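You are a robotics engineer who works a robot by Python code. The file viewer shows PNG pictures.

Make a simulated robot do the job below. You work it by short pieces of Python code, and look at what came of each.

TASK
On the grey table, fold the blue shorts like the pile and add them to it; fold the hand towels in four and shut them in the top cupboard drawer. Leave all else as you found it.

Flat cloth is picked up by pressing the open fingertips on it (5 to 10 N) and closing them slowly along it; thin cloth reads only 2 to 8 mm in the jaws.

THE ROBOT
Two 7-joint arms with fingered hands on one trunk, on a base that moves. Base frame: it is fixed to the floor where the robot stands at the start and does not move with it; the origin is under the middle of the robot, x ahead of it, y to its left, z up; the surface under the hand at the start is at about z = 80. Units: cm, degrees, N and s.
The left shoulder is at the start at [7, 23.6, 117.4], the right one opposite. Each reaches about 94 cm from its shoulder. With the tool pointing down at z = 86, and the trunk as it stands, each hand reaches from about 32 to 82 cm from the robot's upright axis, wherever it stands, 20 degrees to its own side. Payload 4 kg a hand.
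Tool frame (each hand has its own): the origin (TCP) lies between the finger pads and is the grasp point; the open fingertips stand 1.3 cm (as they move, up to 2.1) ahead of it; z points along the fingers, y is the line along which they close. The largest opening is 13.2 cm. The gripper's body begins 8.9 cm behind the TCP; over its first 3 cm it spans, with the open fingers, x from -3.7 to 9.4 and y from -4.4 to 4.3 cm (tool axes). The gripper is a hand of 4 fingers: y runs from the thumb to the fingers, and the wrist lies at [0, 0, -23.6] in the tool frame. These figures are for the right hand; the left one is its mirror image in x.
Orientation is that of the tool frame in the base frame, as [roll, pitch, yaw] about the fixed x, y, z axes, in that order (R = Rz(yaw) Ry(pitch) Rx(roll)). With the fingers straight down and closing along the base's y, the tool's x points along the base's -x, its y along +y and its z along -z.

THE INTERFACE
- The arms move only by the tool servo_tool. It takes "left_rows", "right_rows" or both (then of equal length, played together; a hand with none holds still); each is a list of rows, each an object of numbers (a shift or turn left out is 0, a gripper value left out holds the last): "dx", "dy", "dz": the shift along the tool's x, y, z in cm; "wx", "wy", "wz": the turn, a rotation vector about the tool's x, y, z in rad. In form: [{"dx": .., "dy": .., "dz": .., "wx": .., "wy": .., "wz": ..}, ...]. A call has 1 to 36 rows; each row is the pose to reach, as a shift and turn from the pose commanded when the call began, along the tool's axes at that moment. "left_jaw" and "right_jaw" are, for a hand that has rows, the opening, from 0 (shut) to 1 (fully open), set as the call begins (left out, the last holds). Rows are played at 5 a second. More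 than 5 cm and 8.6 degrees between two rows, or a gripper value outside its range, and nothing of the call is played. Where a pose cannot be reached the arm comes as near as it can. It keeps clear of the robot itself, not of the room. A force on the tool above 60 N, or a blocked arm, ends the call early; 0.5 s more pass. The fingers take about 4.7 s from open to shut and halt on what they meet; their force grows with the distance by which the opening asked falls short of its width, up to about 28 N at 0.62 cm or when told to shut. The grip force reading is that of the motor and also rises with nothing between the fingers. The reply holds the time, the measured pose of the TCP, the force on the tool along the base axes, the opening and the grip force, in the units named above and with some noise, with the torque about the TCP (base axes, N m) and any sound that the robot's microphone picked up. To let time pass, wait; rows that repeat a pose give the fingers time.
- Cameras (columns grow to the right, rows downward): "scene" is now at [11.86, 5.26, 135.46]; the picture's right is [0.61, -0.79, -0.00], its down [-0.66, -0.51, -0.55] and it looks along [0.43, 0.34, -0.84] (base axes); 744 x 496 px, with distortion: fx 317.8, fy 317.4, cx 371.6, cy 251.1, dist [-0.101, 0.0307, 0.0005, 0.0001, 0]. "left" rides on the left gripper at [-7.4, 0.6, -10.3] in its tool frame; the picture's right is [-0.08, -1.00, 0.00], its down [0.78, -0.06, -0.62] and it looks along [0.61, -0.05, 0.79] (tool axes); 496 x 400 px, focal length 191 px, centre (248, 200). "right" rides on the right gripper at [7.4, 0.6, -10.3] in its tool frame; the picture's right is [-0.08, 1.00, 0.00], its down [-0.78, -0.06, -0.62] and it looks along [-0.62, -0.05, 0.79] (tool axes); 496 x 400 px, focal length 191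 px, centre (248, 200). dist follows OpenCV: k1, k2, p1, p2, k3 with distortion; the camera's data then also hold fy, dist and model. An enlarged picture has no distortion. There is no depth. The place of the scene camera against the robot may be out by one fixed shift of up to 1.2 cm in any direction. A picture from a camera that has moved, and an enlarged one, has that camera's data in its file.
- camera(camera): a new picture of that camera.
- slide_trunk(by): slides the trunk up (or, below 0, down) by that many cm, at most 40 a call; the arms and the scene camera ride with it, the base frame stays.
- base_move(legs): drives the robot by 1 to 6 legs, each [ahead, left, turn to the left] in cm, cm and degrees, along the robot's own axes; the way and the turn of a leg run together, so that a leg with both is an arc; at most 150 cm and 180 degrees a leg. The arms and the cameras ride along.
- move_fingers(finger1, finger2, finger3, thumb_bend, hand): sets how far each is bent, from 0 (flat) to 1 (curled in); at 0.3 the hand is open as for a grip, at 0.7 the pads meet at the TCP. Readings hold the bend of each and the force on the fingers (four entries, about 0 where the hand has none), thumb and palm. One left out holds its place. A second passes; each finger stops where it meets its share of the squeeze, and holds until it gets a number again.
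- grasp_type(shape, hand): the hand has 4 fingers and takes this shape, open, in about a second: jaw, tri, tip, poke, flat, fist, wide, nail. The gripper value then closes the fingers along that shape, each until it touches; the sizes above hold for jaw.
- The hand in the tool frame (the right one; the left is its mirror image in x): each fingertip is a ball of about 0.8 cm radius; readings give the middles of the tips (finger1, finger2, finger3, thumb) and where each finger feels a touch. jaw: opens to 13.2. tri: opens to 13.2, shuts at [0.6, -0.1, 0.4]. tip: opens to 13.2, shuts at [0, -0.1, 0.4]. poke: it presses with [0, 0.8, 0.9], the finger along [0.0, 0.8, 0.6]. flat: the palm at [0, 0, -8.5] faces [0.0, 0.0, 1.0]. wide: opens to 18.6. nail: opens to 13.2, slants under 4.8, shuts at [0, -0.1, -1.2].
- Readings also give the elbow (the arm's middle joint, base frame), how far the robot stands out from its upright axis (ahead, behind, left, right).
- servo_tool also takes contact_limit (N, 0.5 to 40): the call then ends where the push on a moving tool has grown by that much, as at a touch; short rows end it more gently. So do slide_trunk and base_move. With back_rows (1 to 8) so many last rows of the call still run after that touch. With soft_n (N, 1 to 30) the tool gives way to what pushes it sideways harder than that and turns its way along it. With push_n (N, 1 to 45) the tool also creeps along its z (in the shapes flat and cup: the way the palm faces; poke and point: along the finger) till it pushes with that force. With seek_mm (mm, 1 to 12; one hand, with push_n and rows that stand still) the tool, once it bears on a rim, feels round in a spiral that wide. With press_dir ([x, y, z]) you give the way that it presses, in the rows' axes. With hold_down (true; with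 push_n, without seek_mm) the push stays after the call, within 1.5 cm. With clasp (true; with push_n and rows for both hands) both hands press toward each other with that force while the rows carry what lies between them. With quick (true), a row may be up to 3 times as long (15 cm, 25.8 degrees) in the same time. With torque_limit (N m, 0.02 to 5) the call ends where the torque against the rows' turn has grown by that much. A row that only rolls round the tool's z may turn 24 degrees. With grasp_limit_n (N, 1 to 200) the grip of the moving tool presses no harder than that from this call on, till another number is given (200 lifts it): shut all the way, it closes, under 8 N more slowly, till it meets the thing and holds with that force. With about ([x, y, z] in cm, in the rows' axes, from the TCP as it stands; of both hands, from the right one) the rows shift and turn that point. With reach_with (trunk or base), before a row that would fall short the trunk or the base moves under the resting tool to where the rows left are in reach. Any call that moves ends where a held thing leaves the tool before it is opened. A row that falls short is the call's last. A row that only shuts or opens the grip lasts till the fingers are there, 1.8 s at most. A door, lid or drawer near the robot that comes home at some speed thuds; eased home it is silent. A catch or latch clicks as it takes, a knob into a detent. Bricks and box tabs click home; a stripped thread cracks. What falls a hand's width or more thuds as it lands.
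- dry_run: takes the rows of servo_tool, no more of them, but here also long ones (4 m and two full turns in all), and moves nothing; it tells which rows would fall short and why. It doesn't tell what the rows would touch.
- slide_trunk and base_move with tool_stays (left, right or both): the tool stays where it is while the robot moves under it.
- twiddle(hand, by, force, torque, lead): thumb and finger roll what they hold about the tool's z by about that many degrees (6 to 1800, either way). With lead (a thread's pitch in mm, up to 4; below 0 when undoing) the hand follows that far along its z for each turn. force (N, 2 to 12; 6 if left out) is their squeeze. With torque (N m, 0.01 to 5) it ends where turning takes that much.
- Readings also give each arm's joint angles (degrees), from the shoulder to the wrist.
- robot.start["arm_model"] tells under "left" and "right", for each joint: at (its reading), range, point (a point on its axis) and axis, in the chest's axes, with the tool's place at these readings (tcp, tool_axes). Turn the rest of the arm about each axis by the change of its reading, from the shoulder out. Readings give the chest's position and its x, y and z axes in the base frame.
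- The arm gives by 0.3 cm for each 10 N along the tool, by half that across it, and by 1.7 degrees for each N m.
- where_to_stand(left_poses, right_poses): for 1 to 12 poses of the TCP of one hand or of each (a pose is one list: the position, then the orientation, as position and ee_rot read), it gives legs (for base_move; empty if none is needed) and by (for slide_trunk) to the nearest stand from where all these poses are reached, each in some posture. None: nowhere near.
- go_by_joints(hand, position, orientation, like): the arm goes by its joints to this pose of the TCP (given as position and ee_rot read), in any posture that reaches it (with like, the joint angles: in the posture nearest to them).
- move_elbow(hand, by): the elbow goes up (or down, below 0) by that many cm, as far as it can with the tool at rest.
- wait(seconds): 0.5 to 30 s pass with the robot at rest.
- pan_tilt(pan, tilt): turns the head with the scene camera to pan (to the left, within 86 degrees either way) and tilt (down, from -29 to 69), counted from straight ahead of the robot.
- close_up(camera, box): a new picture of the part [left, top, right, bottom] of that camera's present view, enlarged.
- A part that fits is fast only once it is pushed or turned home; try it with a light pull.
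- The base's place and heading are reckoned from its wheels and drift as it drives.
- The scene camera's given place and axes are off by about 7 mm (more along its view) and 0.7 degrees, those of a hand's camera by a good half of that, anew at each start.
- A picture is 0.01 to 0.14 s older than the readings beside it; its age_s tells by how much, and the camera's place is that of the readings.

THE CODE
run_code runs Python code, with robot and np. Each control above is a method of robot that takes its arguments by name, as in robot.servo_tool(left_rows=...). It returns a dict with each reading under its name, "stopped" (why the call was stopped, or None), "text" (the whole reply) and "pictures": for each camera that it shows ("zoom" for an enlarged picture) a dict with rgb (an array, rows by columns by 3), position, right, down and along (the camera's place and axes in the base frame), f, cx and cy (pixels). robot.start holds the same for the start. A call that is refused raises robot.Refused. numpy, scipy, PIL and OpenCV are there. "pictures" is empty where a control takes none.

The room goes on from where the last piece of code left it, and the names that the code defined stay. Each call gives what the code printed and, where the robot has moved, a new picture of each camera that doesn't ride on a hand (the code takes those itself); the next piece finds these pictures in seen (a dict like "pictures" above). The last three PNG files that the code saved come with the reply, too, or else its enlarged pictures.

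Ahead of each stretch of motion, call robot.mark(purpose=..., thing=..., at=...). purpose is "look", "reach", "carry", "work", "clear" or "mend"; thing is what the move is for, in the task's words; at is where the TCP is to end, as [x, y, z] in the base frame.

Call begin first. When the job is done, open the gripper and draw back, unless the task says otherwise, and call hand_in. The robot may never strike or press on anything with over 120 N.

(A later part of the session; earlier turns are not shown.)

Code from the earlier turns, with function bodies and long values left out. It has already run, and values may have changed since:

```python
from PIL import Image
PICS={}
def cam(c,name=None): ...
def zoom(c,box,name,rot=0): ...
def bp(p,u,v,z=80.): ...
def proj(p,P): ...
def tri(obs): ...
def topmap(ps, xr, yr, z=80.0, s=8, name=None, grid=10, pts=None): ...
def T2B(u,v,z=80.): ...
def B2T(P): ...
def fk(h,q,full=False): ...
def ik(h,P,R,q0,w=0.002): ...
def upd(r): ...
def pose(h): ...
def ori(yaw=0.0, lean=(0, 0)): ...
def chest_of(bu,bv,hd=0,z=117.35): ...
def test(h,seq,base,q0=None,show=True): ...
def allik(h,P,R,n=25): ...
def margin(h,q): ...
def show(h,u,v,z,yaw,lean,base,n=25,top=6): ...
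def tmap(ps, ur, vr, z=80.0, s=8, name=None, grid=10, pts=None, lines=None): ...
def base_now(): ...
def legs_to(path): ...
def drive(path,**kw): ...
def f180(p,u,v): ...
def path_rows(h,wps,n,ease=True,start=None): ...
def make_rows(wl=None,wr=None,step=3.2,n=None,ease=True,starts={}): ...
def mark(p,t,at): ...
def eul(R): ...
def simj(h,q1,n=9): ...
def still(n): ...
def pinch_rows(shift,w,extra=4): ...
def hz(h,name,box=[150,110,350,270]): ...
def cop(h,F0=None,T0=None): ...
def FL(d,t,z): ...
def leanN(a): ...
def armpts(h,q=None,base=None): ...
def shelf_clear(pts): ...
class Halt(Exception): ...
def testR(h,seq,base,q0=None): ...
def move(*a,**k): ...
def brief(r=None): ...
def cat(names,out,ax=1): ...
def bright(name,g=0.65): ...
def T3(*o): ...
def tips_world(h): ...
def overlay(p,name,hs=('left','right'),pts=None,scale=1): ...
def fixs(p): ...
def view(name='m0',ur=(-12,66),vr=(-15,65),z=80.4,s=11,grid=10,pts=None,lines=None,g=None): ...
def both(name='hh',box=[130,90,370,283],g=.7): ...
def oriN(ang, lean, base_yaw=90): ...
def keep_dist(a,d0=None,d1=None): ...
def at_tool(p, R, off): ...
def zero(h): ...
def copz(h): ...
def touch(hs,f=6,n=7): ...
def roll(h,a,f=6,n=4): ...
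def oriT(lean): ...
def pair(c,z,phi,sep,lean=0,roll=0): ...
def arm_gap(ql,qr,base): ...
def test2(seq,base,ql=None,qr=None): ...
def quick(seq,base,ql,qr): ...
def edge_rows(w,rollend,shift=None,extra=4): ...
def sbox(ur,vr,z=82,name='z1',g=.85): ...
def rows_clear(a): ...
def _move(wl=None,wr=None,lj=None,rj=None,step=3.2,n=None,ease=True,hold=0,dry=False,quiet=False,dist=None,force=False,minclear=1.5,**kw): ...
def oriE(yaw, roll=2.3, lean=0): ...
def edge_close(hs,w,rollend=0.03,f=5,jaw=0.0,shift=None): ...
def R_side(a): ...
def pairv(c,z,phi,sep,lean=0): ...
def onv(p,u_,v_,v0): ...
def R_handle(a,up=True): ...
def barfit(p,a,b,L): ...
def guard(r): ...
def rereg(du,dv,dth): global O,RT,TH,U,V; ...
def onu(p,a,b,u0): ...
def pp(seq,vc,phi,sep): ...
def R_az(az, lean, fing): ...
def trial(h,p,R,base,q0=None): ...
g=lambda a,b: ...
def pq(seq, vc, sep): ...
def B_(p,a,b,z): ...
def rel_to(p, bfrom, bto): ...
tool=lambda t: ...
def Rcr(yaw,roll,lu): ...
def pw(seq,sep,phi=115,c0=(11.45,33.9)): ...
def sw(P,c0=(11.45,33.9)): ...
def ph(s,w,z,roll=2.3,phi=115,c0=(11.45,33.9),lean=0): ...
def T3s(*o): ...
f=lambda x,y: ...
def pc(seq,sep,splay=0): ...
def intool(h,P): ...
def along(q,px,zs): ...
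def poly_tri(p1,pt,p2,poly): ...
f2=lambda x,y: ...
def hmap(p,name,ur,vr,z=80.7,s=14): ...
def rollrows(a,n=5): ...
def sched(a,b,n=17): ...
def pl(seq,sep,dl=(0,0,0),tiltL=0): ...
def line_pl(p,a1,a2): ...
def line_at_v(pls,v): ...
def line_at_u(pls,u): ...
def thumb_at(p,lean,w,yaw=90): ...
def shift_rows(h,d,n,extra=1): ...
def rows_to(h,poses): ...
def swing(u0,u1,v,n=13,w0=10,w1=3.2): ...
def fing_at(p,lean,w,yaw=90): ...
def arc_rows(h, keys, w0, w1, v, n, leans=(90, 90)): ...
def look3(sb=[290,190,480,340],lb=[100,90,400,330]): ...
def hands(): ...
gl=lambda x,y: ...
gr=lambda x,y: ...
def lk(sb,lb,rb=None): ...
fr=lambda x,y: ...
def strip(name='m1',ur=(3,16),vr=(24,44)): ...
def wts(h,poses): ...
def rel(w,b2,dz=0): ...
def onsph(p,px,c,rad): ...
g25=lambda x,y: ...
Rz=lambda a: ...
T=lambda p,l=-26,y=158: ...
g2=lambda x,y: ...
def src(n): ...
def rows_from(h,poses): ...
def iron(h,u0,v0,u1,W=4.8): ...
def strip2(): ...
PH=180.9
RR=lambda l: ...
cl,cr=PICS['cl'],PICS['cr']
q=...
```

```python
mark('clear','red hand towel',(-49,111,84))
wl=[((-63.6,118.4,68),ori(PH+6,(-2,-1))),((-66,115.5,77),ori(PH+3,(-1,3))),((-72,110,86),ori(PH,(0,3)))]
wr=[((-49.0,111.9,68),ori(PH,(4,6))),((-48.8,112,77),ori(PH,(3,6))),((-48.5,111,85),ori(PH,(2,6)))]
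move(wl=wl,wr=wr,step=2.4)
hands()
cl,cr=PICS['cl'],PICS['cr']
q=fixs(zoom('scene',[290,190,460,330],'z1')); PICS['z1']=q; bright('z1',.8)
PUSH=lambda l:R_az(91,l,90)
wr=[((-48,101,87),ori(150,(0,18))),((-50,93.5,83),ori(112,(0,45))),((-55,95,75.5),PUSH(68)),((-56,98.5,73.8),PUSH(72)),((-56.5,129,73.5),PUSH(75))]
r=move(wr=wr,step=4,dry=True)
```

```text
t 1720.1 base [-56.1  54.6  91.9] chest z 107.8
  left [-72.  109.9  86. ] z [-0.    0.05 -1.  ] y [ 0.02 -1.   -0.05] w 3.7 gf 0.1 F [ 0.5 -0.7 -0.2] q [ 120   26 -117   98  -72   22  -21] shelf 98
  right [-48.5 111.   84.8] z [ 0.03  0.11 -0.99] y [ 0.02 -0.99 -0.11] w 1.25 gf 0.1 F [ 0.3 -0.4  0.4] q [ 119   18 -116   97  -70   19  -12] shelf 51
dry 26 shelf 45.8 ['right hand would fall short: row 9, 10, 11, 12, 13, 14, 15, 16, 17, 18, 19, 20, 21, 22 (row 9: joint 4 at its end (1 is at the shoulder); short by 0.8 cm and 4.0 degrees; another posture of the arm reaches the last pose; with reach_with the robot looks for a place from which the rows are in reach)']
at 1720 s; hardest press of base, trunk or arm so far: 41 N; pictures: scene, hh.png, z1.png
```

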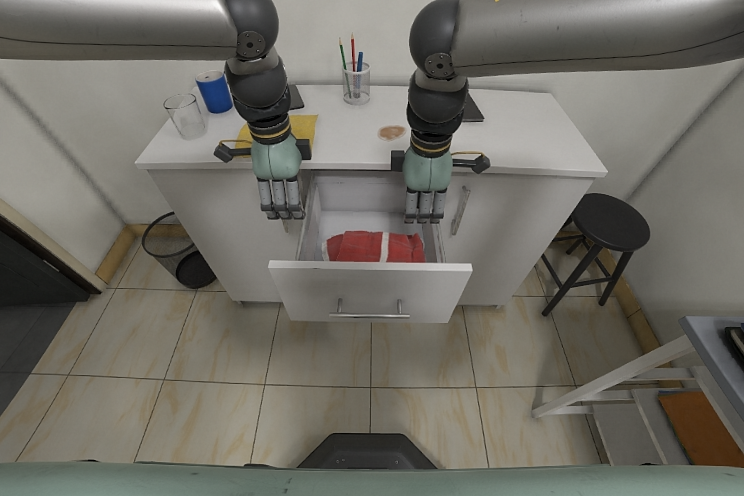

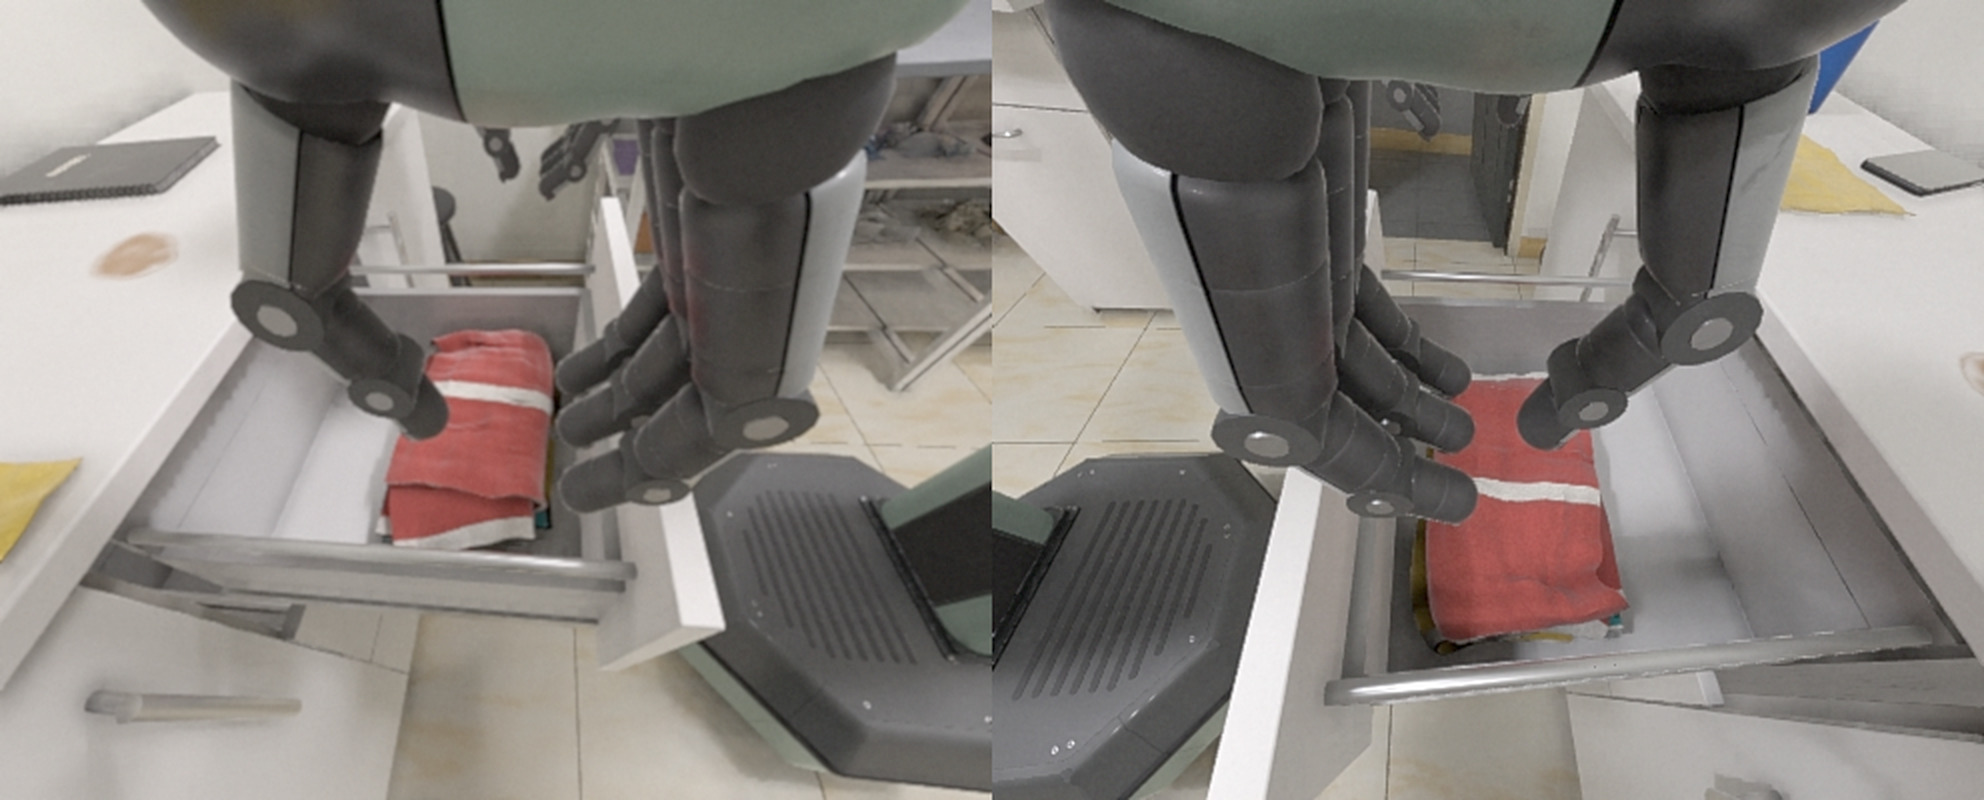

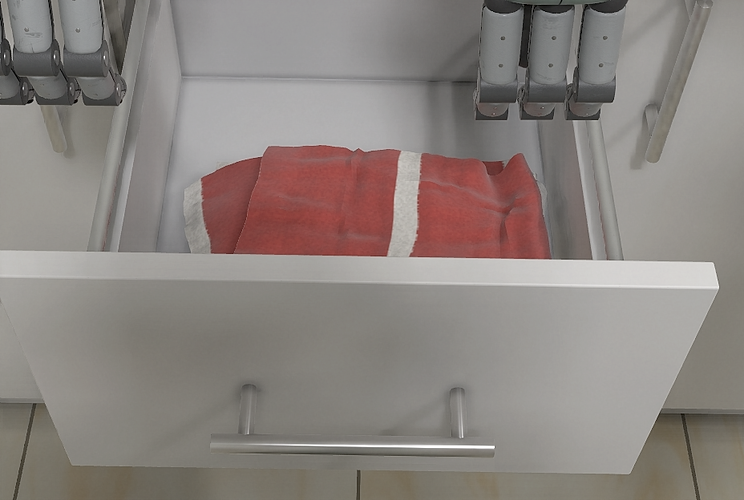

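```python
z1=PICS['z1']; ps=fixs(cam('scene'))
print('bar',T3((z1,495,452),(ps,410,316)) if False else [onv(z1,*q,98.0) for q in [(210,442),(495,451)]],'panel top front edge',[B2T(bp(z1,*q,z=79.2)).round(1) for q in [(0,279),(360,283),(718,288)]],B2T(bp(cr,*fr(1210,798),z=79.2)).round(1),B2T(bp(cl,*f2(725,630),z=79.2)).round(1))
for L0 in (35,42,50):
    wr=[((-48.5,102,86),ori(155,(0,14))),((-50,95.5,83.5),ori(118,(0,L0-12))),((-53,95.3,76.5),PUSH(L0-3)),((-54,97,73.3),PUSH(L0)),((-54.2,112,73.3),PUSH(L0+8)),((-54.5,127.5,73.3),PUSH(L0+15))]
    print(L0); r=move(wr=wr,step=4,dry=True)
```

```text
bar [array([-64.2,  98. ,  66.6]), array([-47.5,  98. ,  66.4])] panel top front edge [array([-74. , 100.6,  79.2]), array([-55.6, 100.9,  79.2]), array([-37.3, 101.1,  79.2])] [-39.1 103.2  79.2] [-76.6 101.2  79.2]
35
dry 24 shelf 46.6 ['every row is in reach']
42
dry 24 shelf 46.5 ['every row is in reach']
50
dry 25 shelf 46.5 ['right hand would fall short: row 10, 11, 12, 13, 14, 15, 16, 17, 18 (row 10: joint 4, 5 at its end (1 is at the shoulder); short by 0.3 cm and 2.0 degrees; another posture of the arm reaches the last pose; with reach_with the robot looks for a place from which the rows are in reach)']
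at 1720 s; hardest press of base, trunk or arm so far: 41 N; pictures: scene
```

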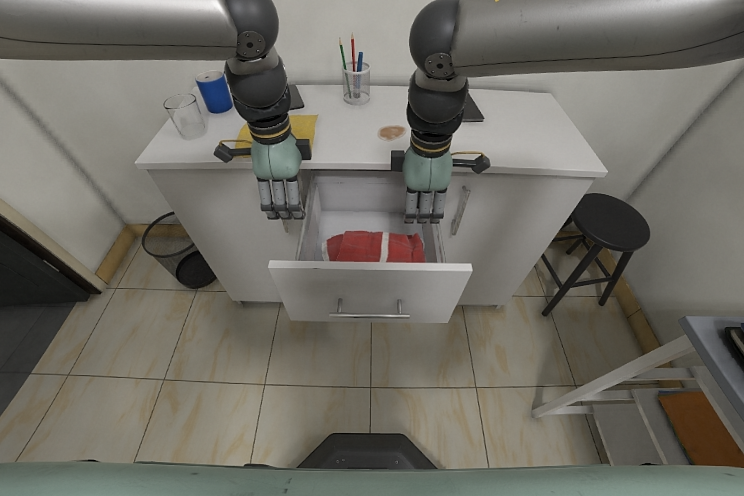

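```python
L0=42
wr=[((-48.5,102,86),ori(155,(0,14))),((-50,95.5,83.5),ori(118,(0,L0-12))),((-53,95.3,76.5),PUSH(L0-3)),((-54,97,73.3),PUSH(L0))]
wl=[((-77,104,88),ori(PH,(0,3))),((-81,99,90),ori(PH,(0,2))),((-83,96,90),ori(PH,(0,0))),((-84,95,90),ori(PH,(0,0)))]
mark('reach','top cupboard drawer',(-54,97,73.3))
move(wl=wl,wr=wr,step=2.8,lj=0.5)
zero('right')
mark('work','top cupboard drawer',(-54.5,127.5,73.3))
move(wr=[((-54.2,110,73.3),PUSH(L0+7)),((-54.4,122.5,73.3),PUSH(L0+14))],step=1.15)
hands()
```

```text
t 1725.8 base [-56.1  54.6  91.9] chest z 107.7
  left [-83.9  95.   90.1] z [-0.  0. -1.] y [ 0.02 -1.   -0.  ] w 6.5 gf 0.0 F [ 0.3 -0.5 -0.1] q [ 141   52 -126  129  -77   27  -20] shelf 99
  right [-54.1  97.   73.4] z [-0.01  0.67 -0.75] y [-1.   -0.01 -0.  ] w 1.25 gf 0.1 F [ 0.1 -0.6  0.8] q [ 114  -18 -129  132  -77  -34  153] shelf 62
t 1731.3 base [-56.1  54.6  91.9] chest z 107.7
  left [-83.9  94.9  90.1] z [-0.  0. -1.] y [ 0.02 -1.   -0.  ] w 6.5 gf 0.0 F [ 0.4 -0.4 -0.4] q [ 142   52 -126  129  -77   27  -21] shelf 99
  right [-54.4 122.4  73.4] z [-0.01  0.83 -0.55] y [-1.   -0.02 -0.  ] w 1.22 gf 0.1 F [ 0.4 -3.8  0.4] q [  98    9 -126   96  -50  -52   85] shelf 59
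   | right_touch: [-, -, [-2.8, 1.4, 1.56], -]
at 1731 s; hardest press of base, trunk or arm so far: 41 N; pictures: scene, hh.png
```

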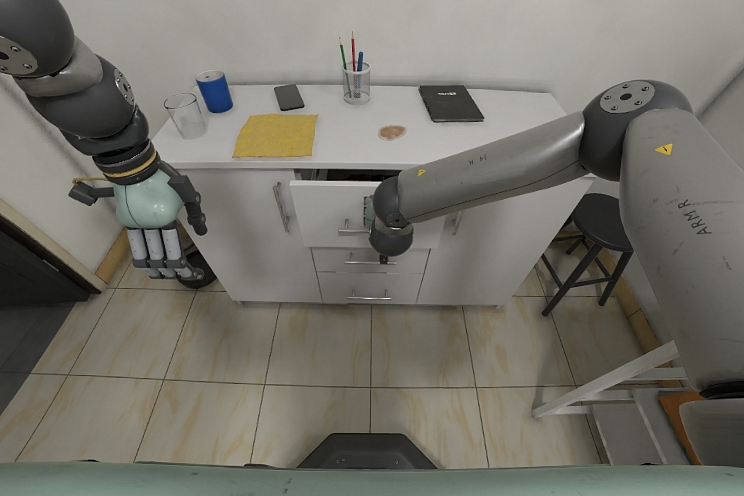

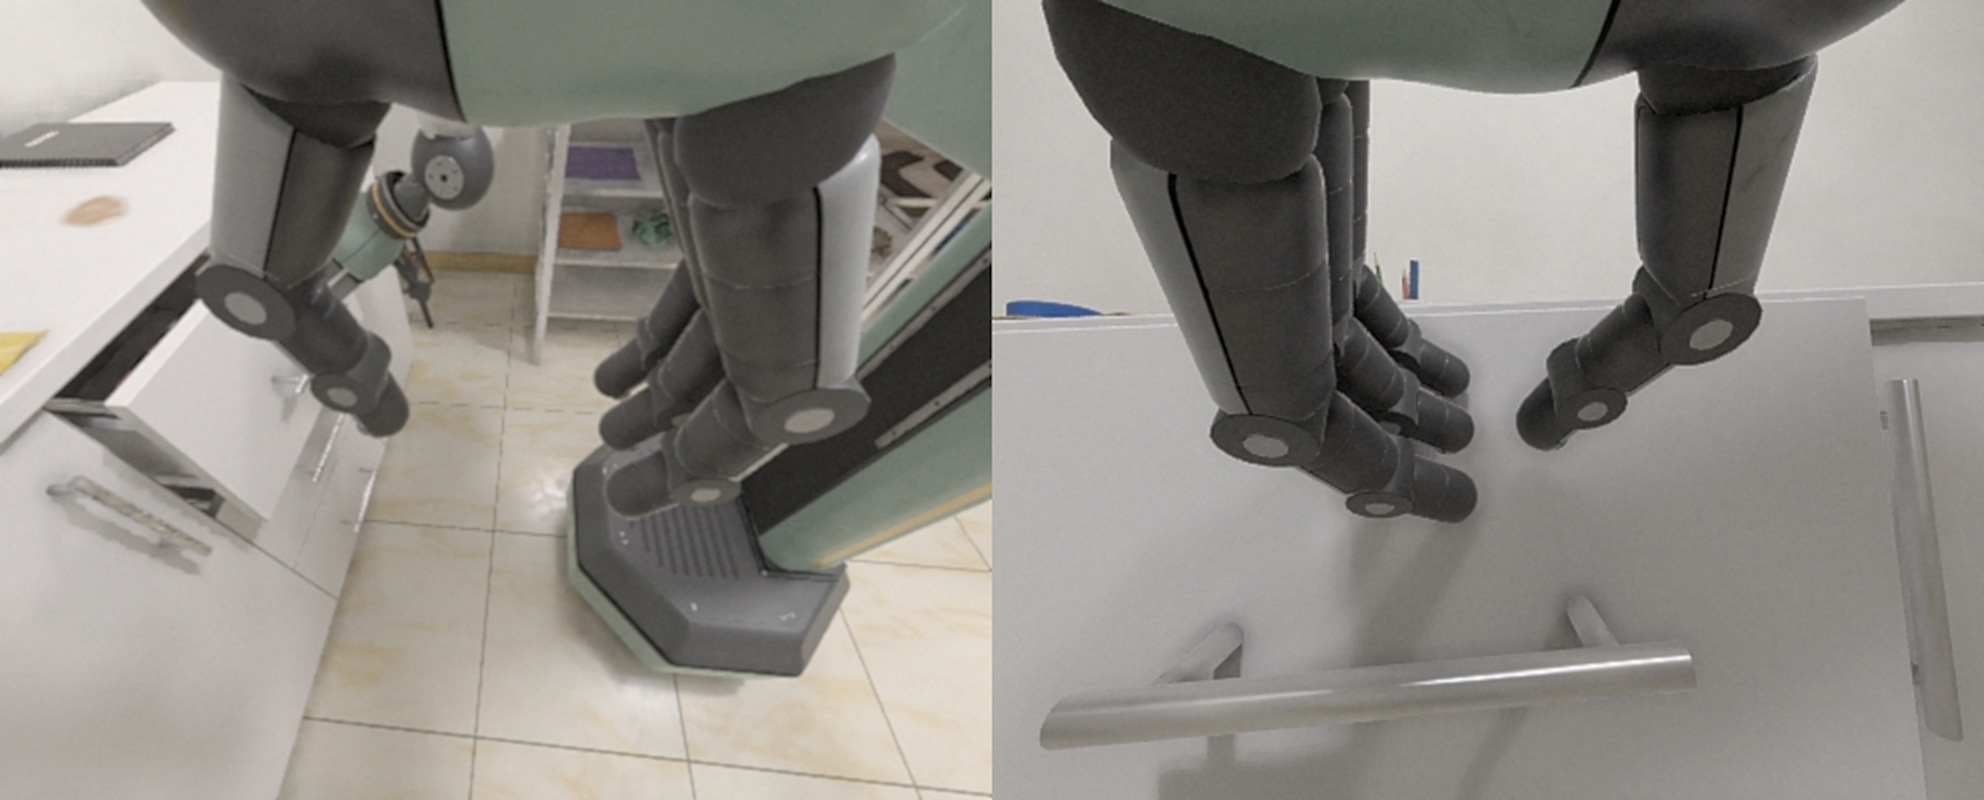

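```python
r=move(wr=[((-54.6,131.0,73.3),PUSH(57))],step=0.36,contact_limit=8)
print(r['text'].split('\n')[0:3],[l for l in r['text'].split('\n') if 'sound' in l or 'heard' in l or 'click' in l or 'thud' in l])
hands()
```

```text
t 1736.5 base [-56.1  54.6  91.9] chest z 107.7 STOPPED: stopped in row 24 (right hand): the force on the tool changed by as much as was asked; the commanded pose now lies on the row's line, as far along as the tool got
  left [-83.9  95.   90.1] z [-0.  0. -1.] y [ 0.02 -1.   -0.  ] w 6.5 gf 0.0 F [ 0.3 -0.3 -0.3] q [ 142   52 -126  129  -77   27  -21] shelf 99
  right [-54.7 129.5  73.1] z [-0.02  0.84 -0.55] y [-1.   -0.03 -0.  ] w 1.25 gf 0.1 F [-0.2 -2.6  0.1] q [  94    9 -124   82  -38  -46   67] shelf 60
   | right_touch: [-, -, [-2.79, 1.26, 1.32], -]
   | heard: click
   | stopped in row 24 (right hand): the force on the tool changed by as much as was asked; the commanded pose now lies on the row's line, as far along as the tool got
['clock: 1736.5', 'left_position: [-67.47, 62.0, 90.12]', 'left_ee_rot: [-179.9, 0.1, 20.2]'] ['heard: click']
at 1737 s; hardest press of base, trunk or arm so far: 41 N; pictures: scene, hh.png
```

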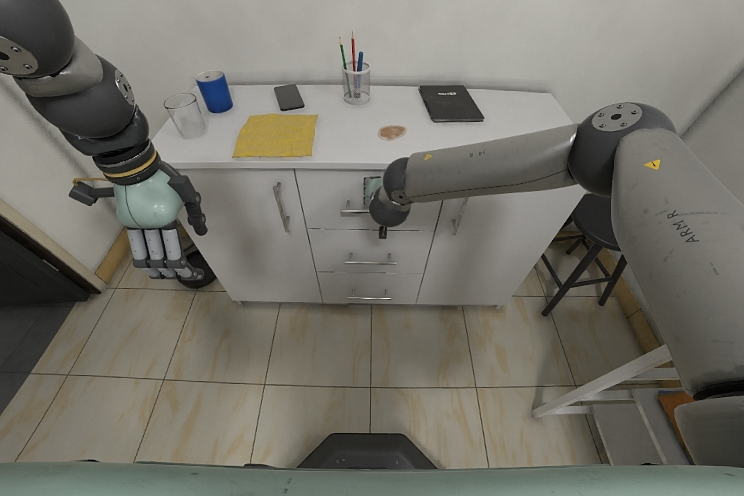

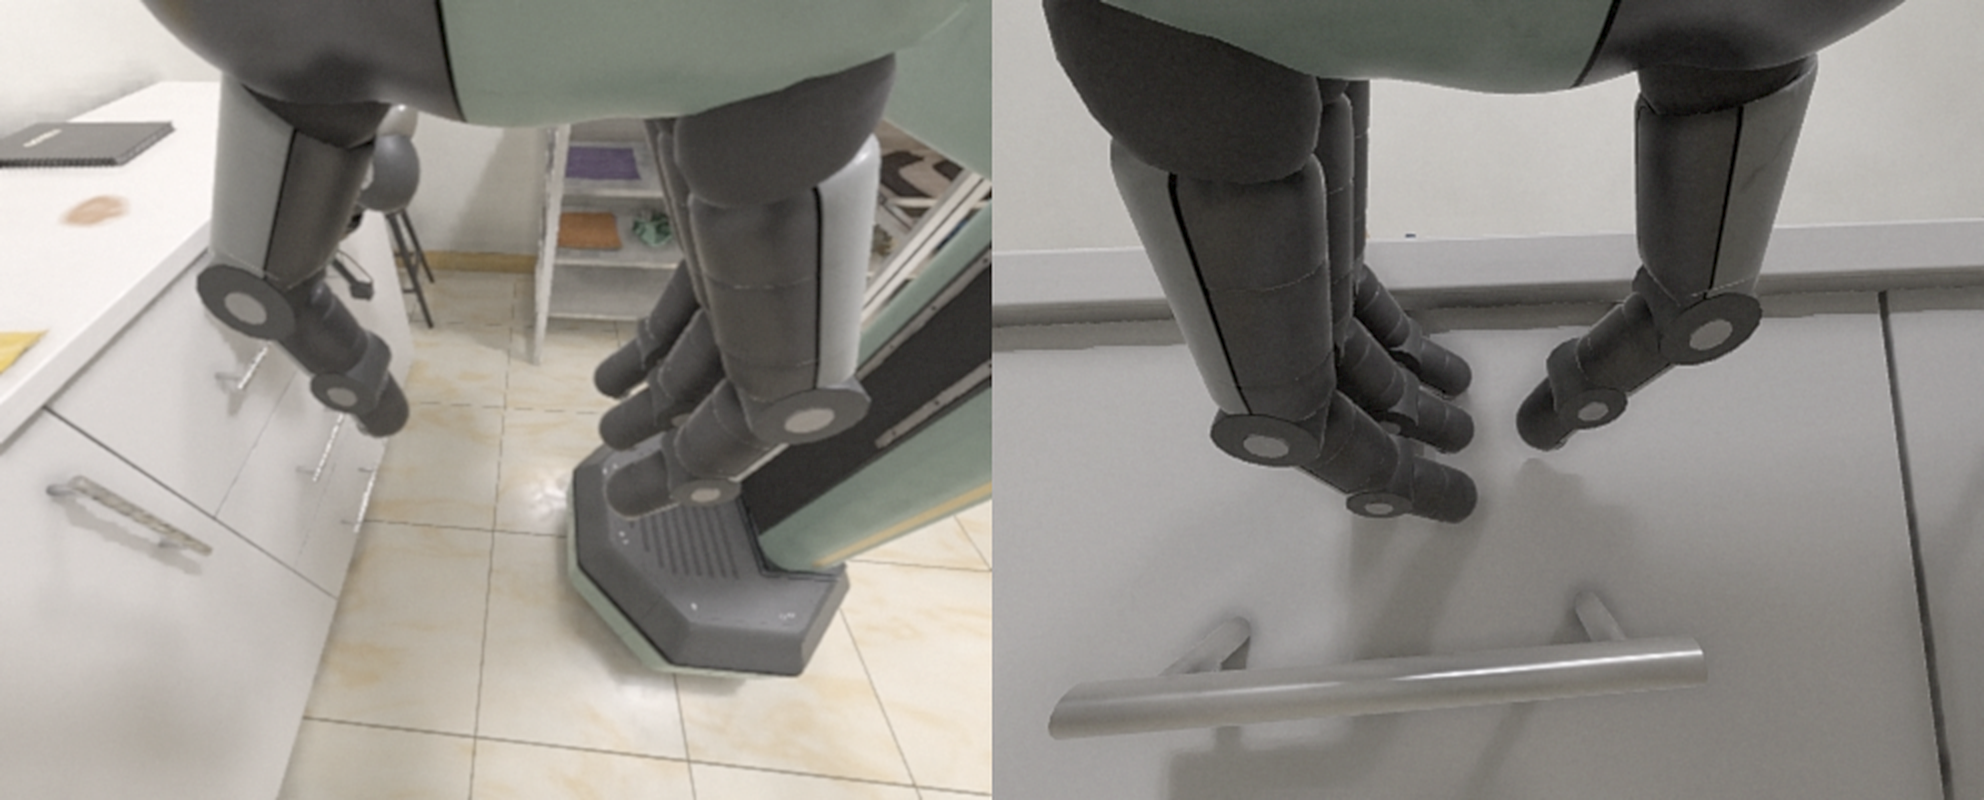

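```python
mark('clear','top cupboard drawer',(-36,100,90))
wr=[((-53.5,122,75),PUSH(52)),((-46,110,83),ori(100,(0,30))),((-36,100,90),ori(110,(0,8)))]
move(wr=wr,step=3,dry=True)
move(wr=wr,step=3,rj=0.6)
q=zoom('scene',[120,20,630,360],'z1'); bright('z1',.9)
mark('look','blue shorts',(-36,100,90))
r=upd(robot.pan_tilt(pan=-72,tilt=30))
p=cam('scene'); Image.fromarray(p['rgb']).resize((1488,992),Image.LANCZOS).save('sc.png')
```

```text
dry 16 shelf 35.5 ['every row is in reach']
t 1740.2 base [-56.1  54.6  91.9] chest z 107.7
  left [-83.9  95.   90.1] z [-0.  0. -1.] y [ 0.02 -1.   -0.  ] w 6.5 gf 0.0 F [ 0.1 -0.6 -0.6] q [ 141   52 -126  129  -77   27  -21] shelf 99
  right [-36.  100.   90.1] z [-0.    0.14 -0.99] y [-0.94 -0.33 -0.04] w 7.92 gf 0.0 F [ 0.2 -0.5  0.6] q [ 135   45 -118  128  -74   19   62] shelf 35
at 1742 s; hardest press of base, trunk or arm so far: 41 N; pictures: scene, z1.png, sc.png
```

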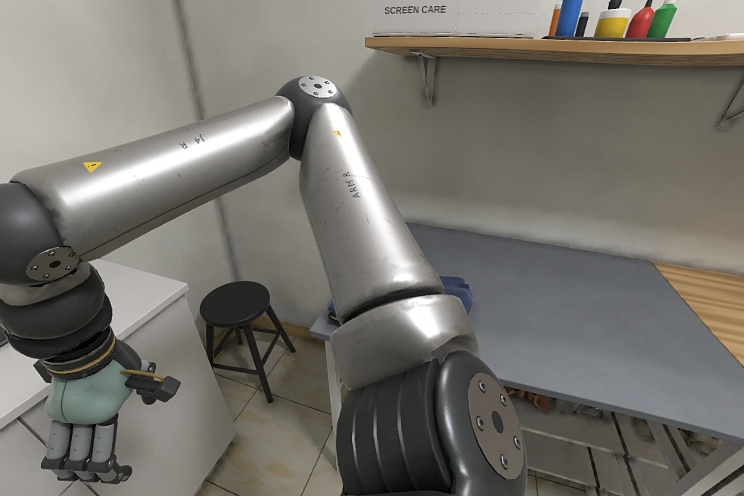

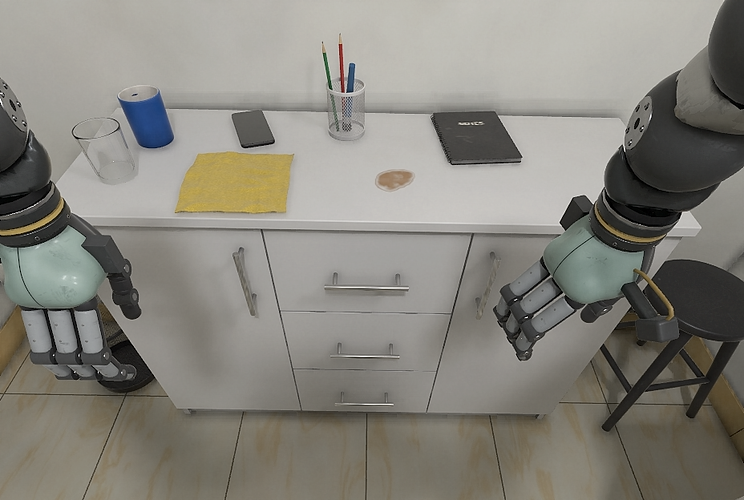

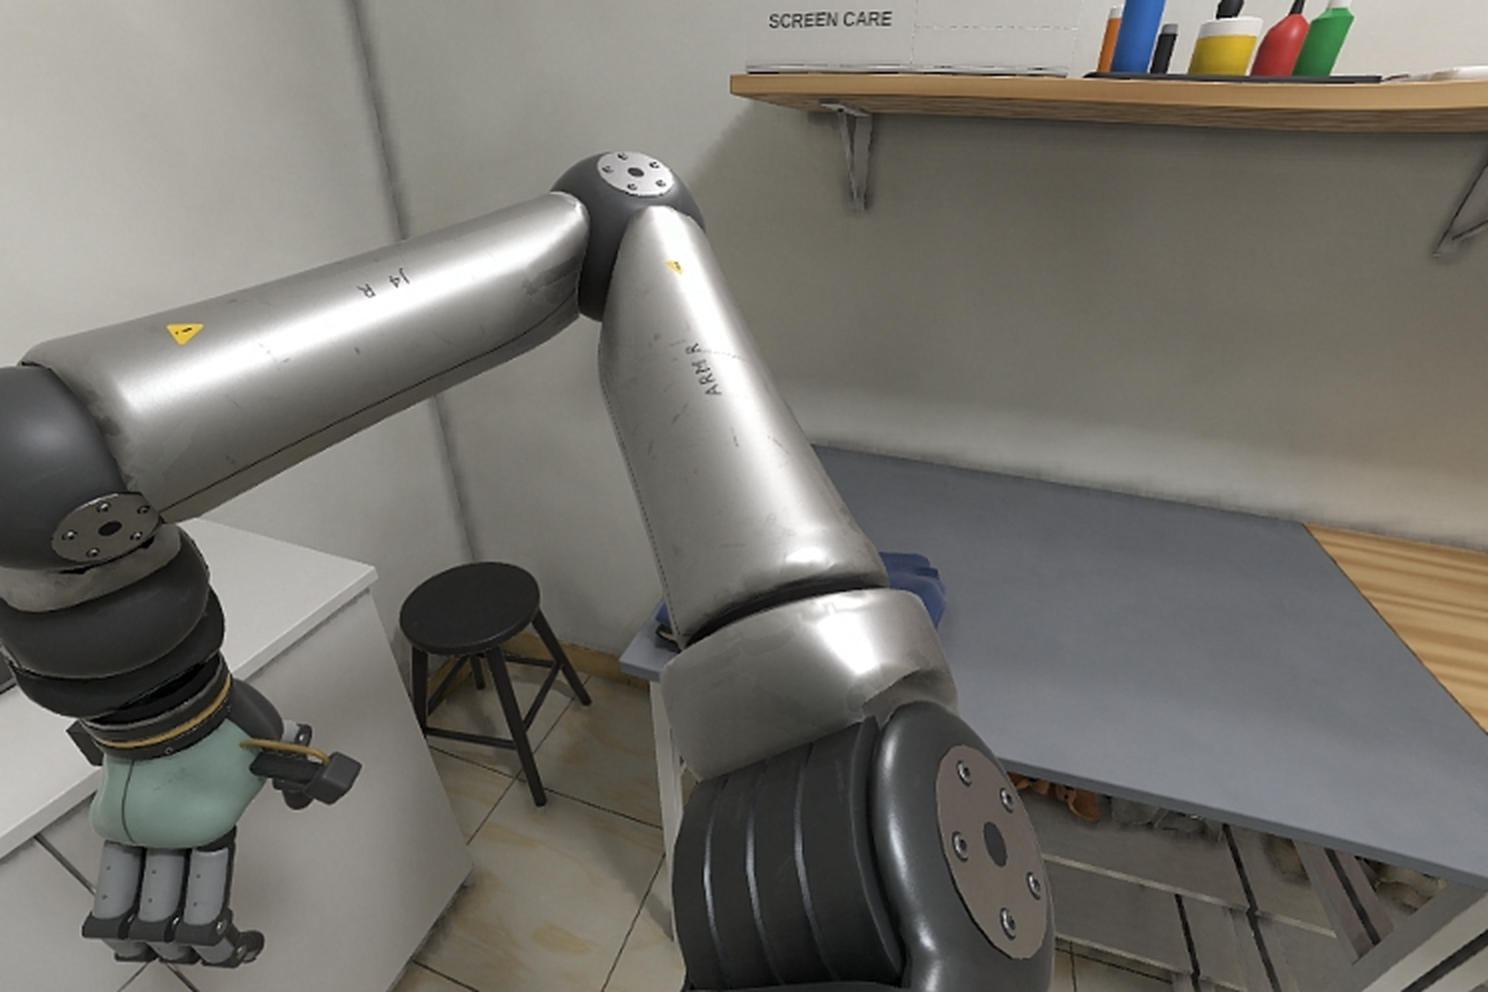

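```python
p0=robot.start['pictures']['scene']; Image.fromarray(p0['rgb']).resize((1488,992),Image.LANCZOS).save('s0.png')
hands()
```

```text
at 1742 s; hardest press of base, trunk or arm so far: 41 N; pictures: s0.png, hh.png
```

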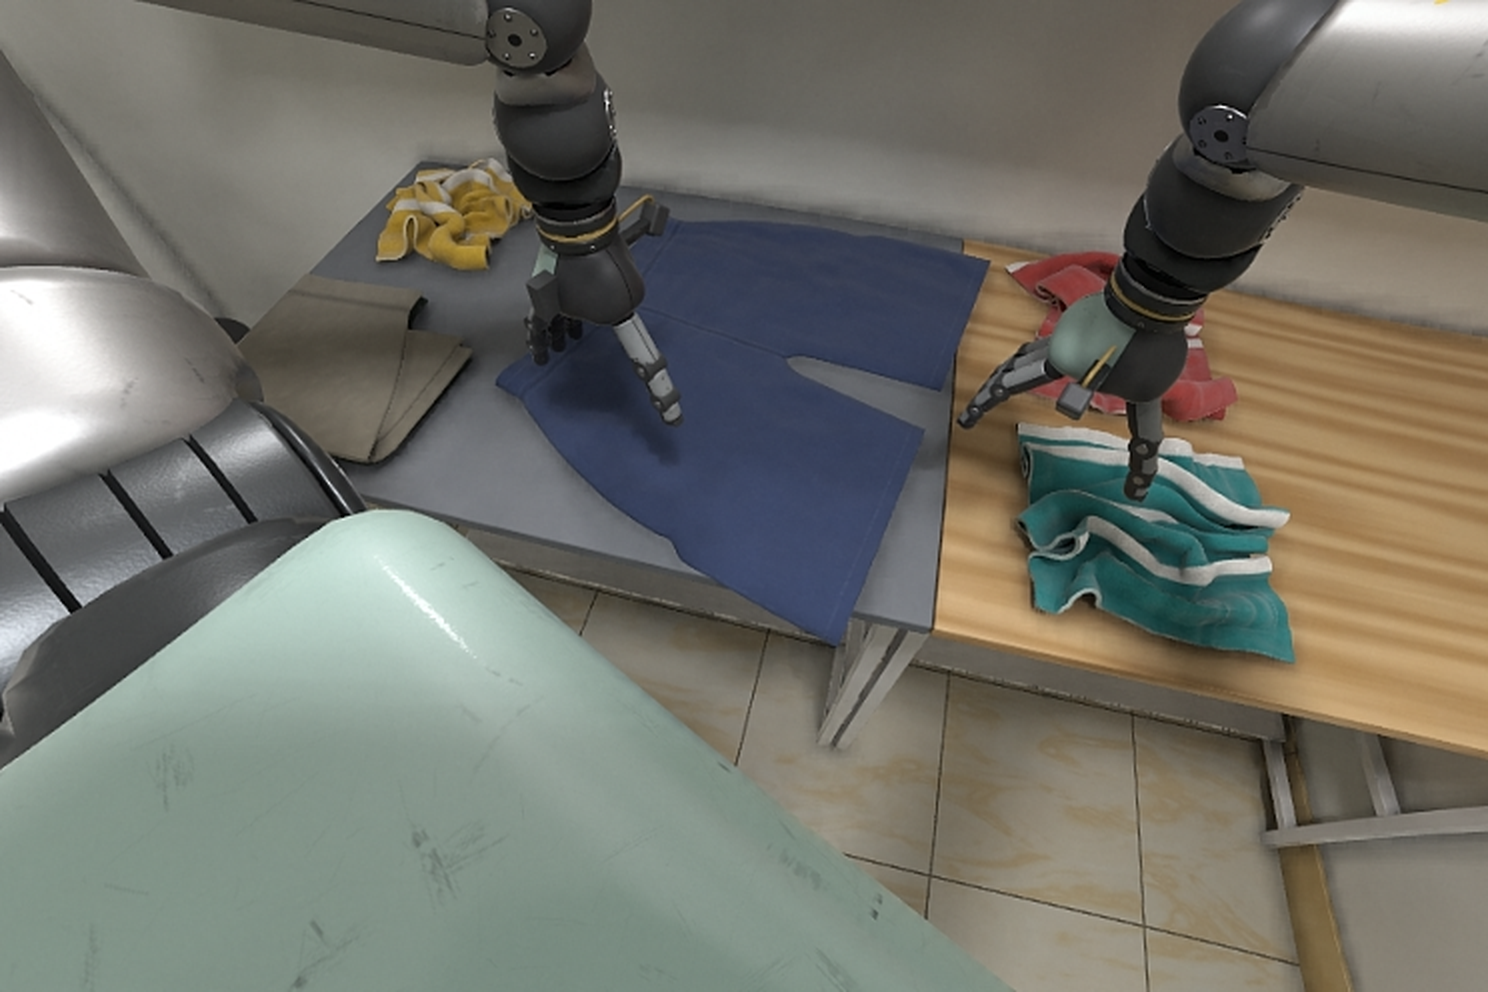

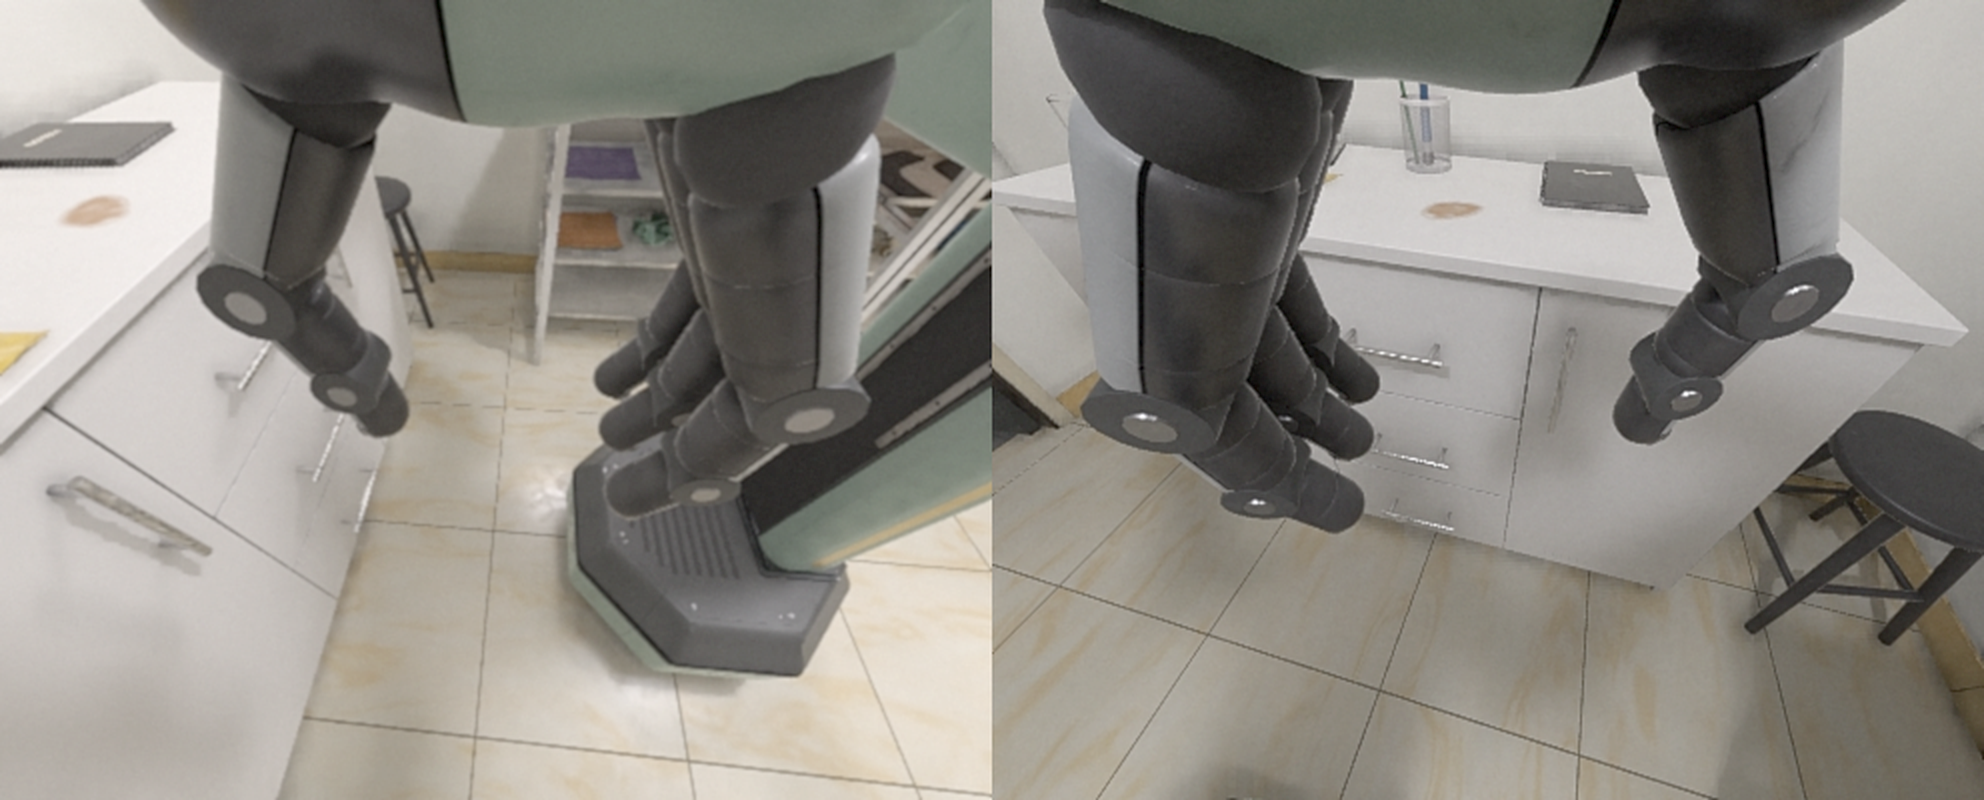

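Request:
hand_in()

```text
Handed in.
```

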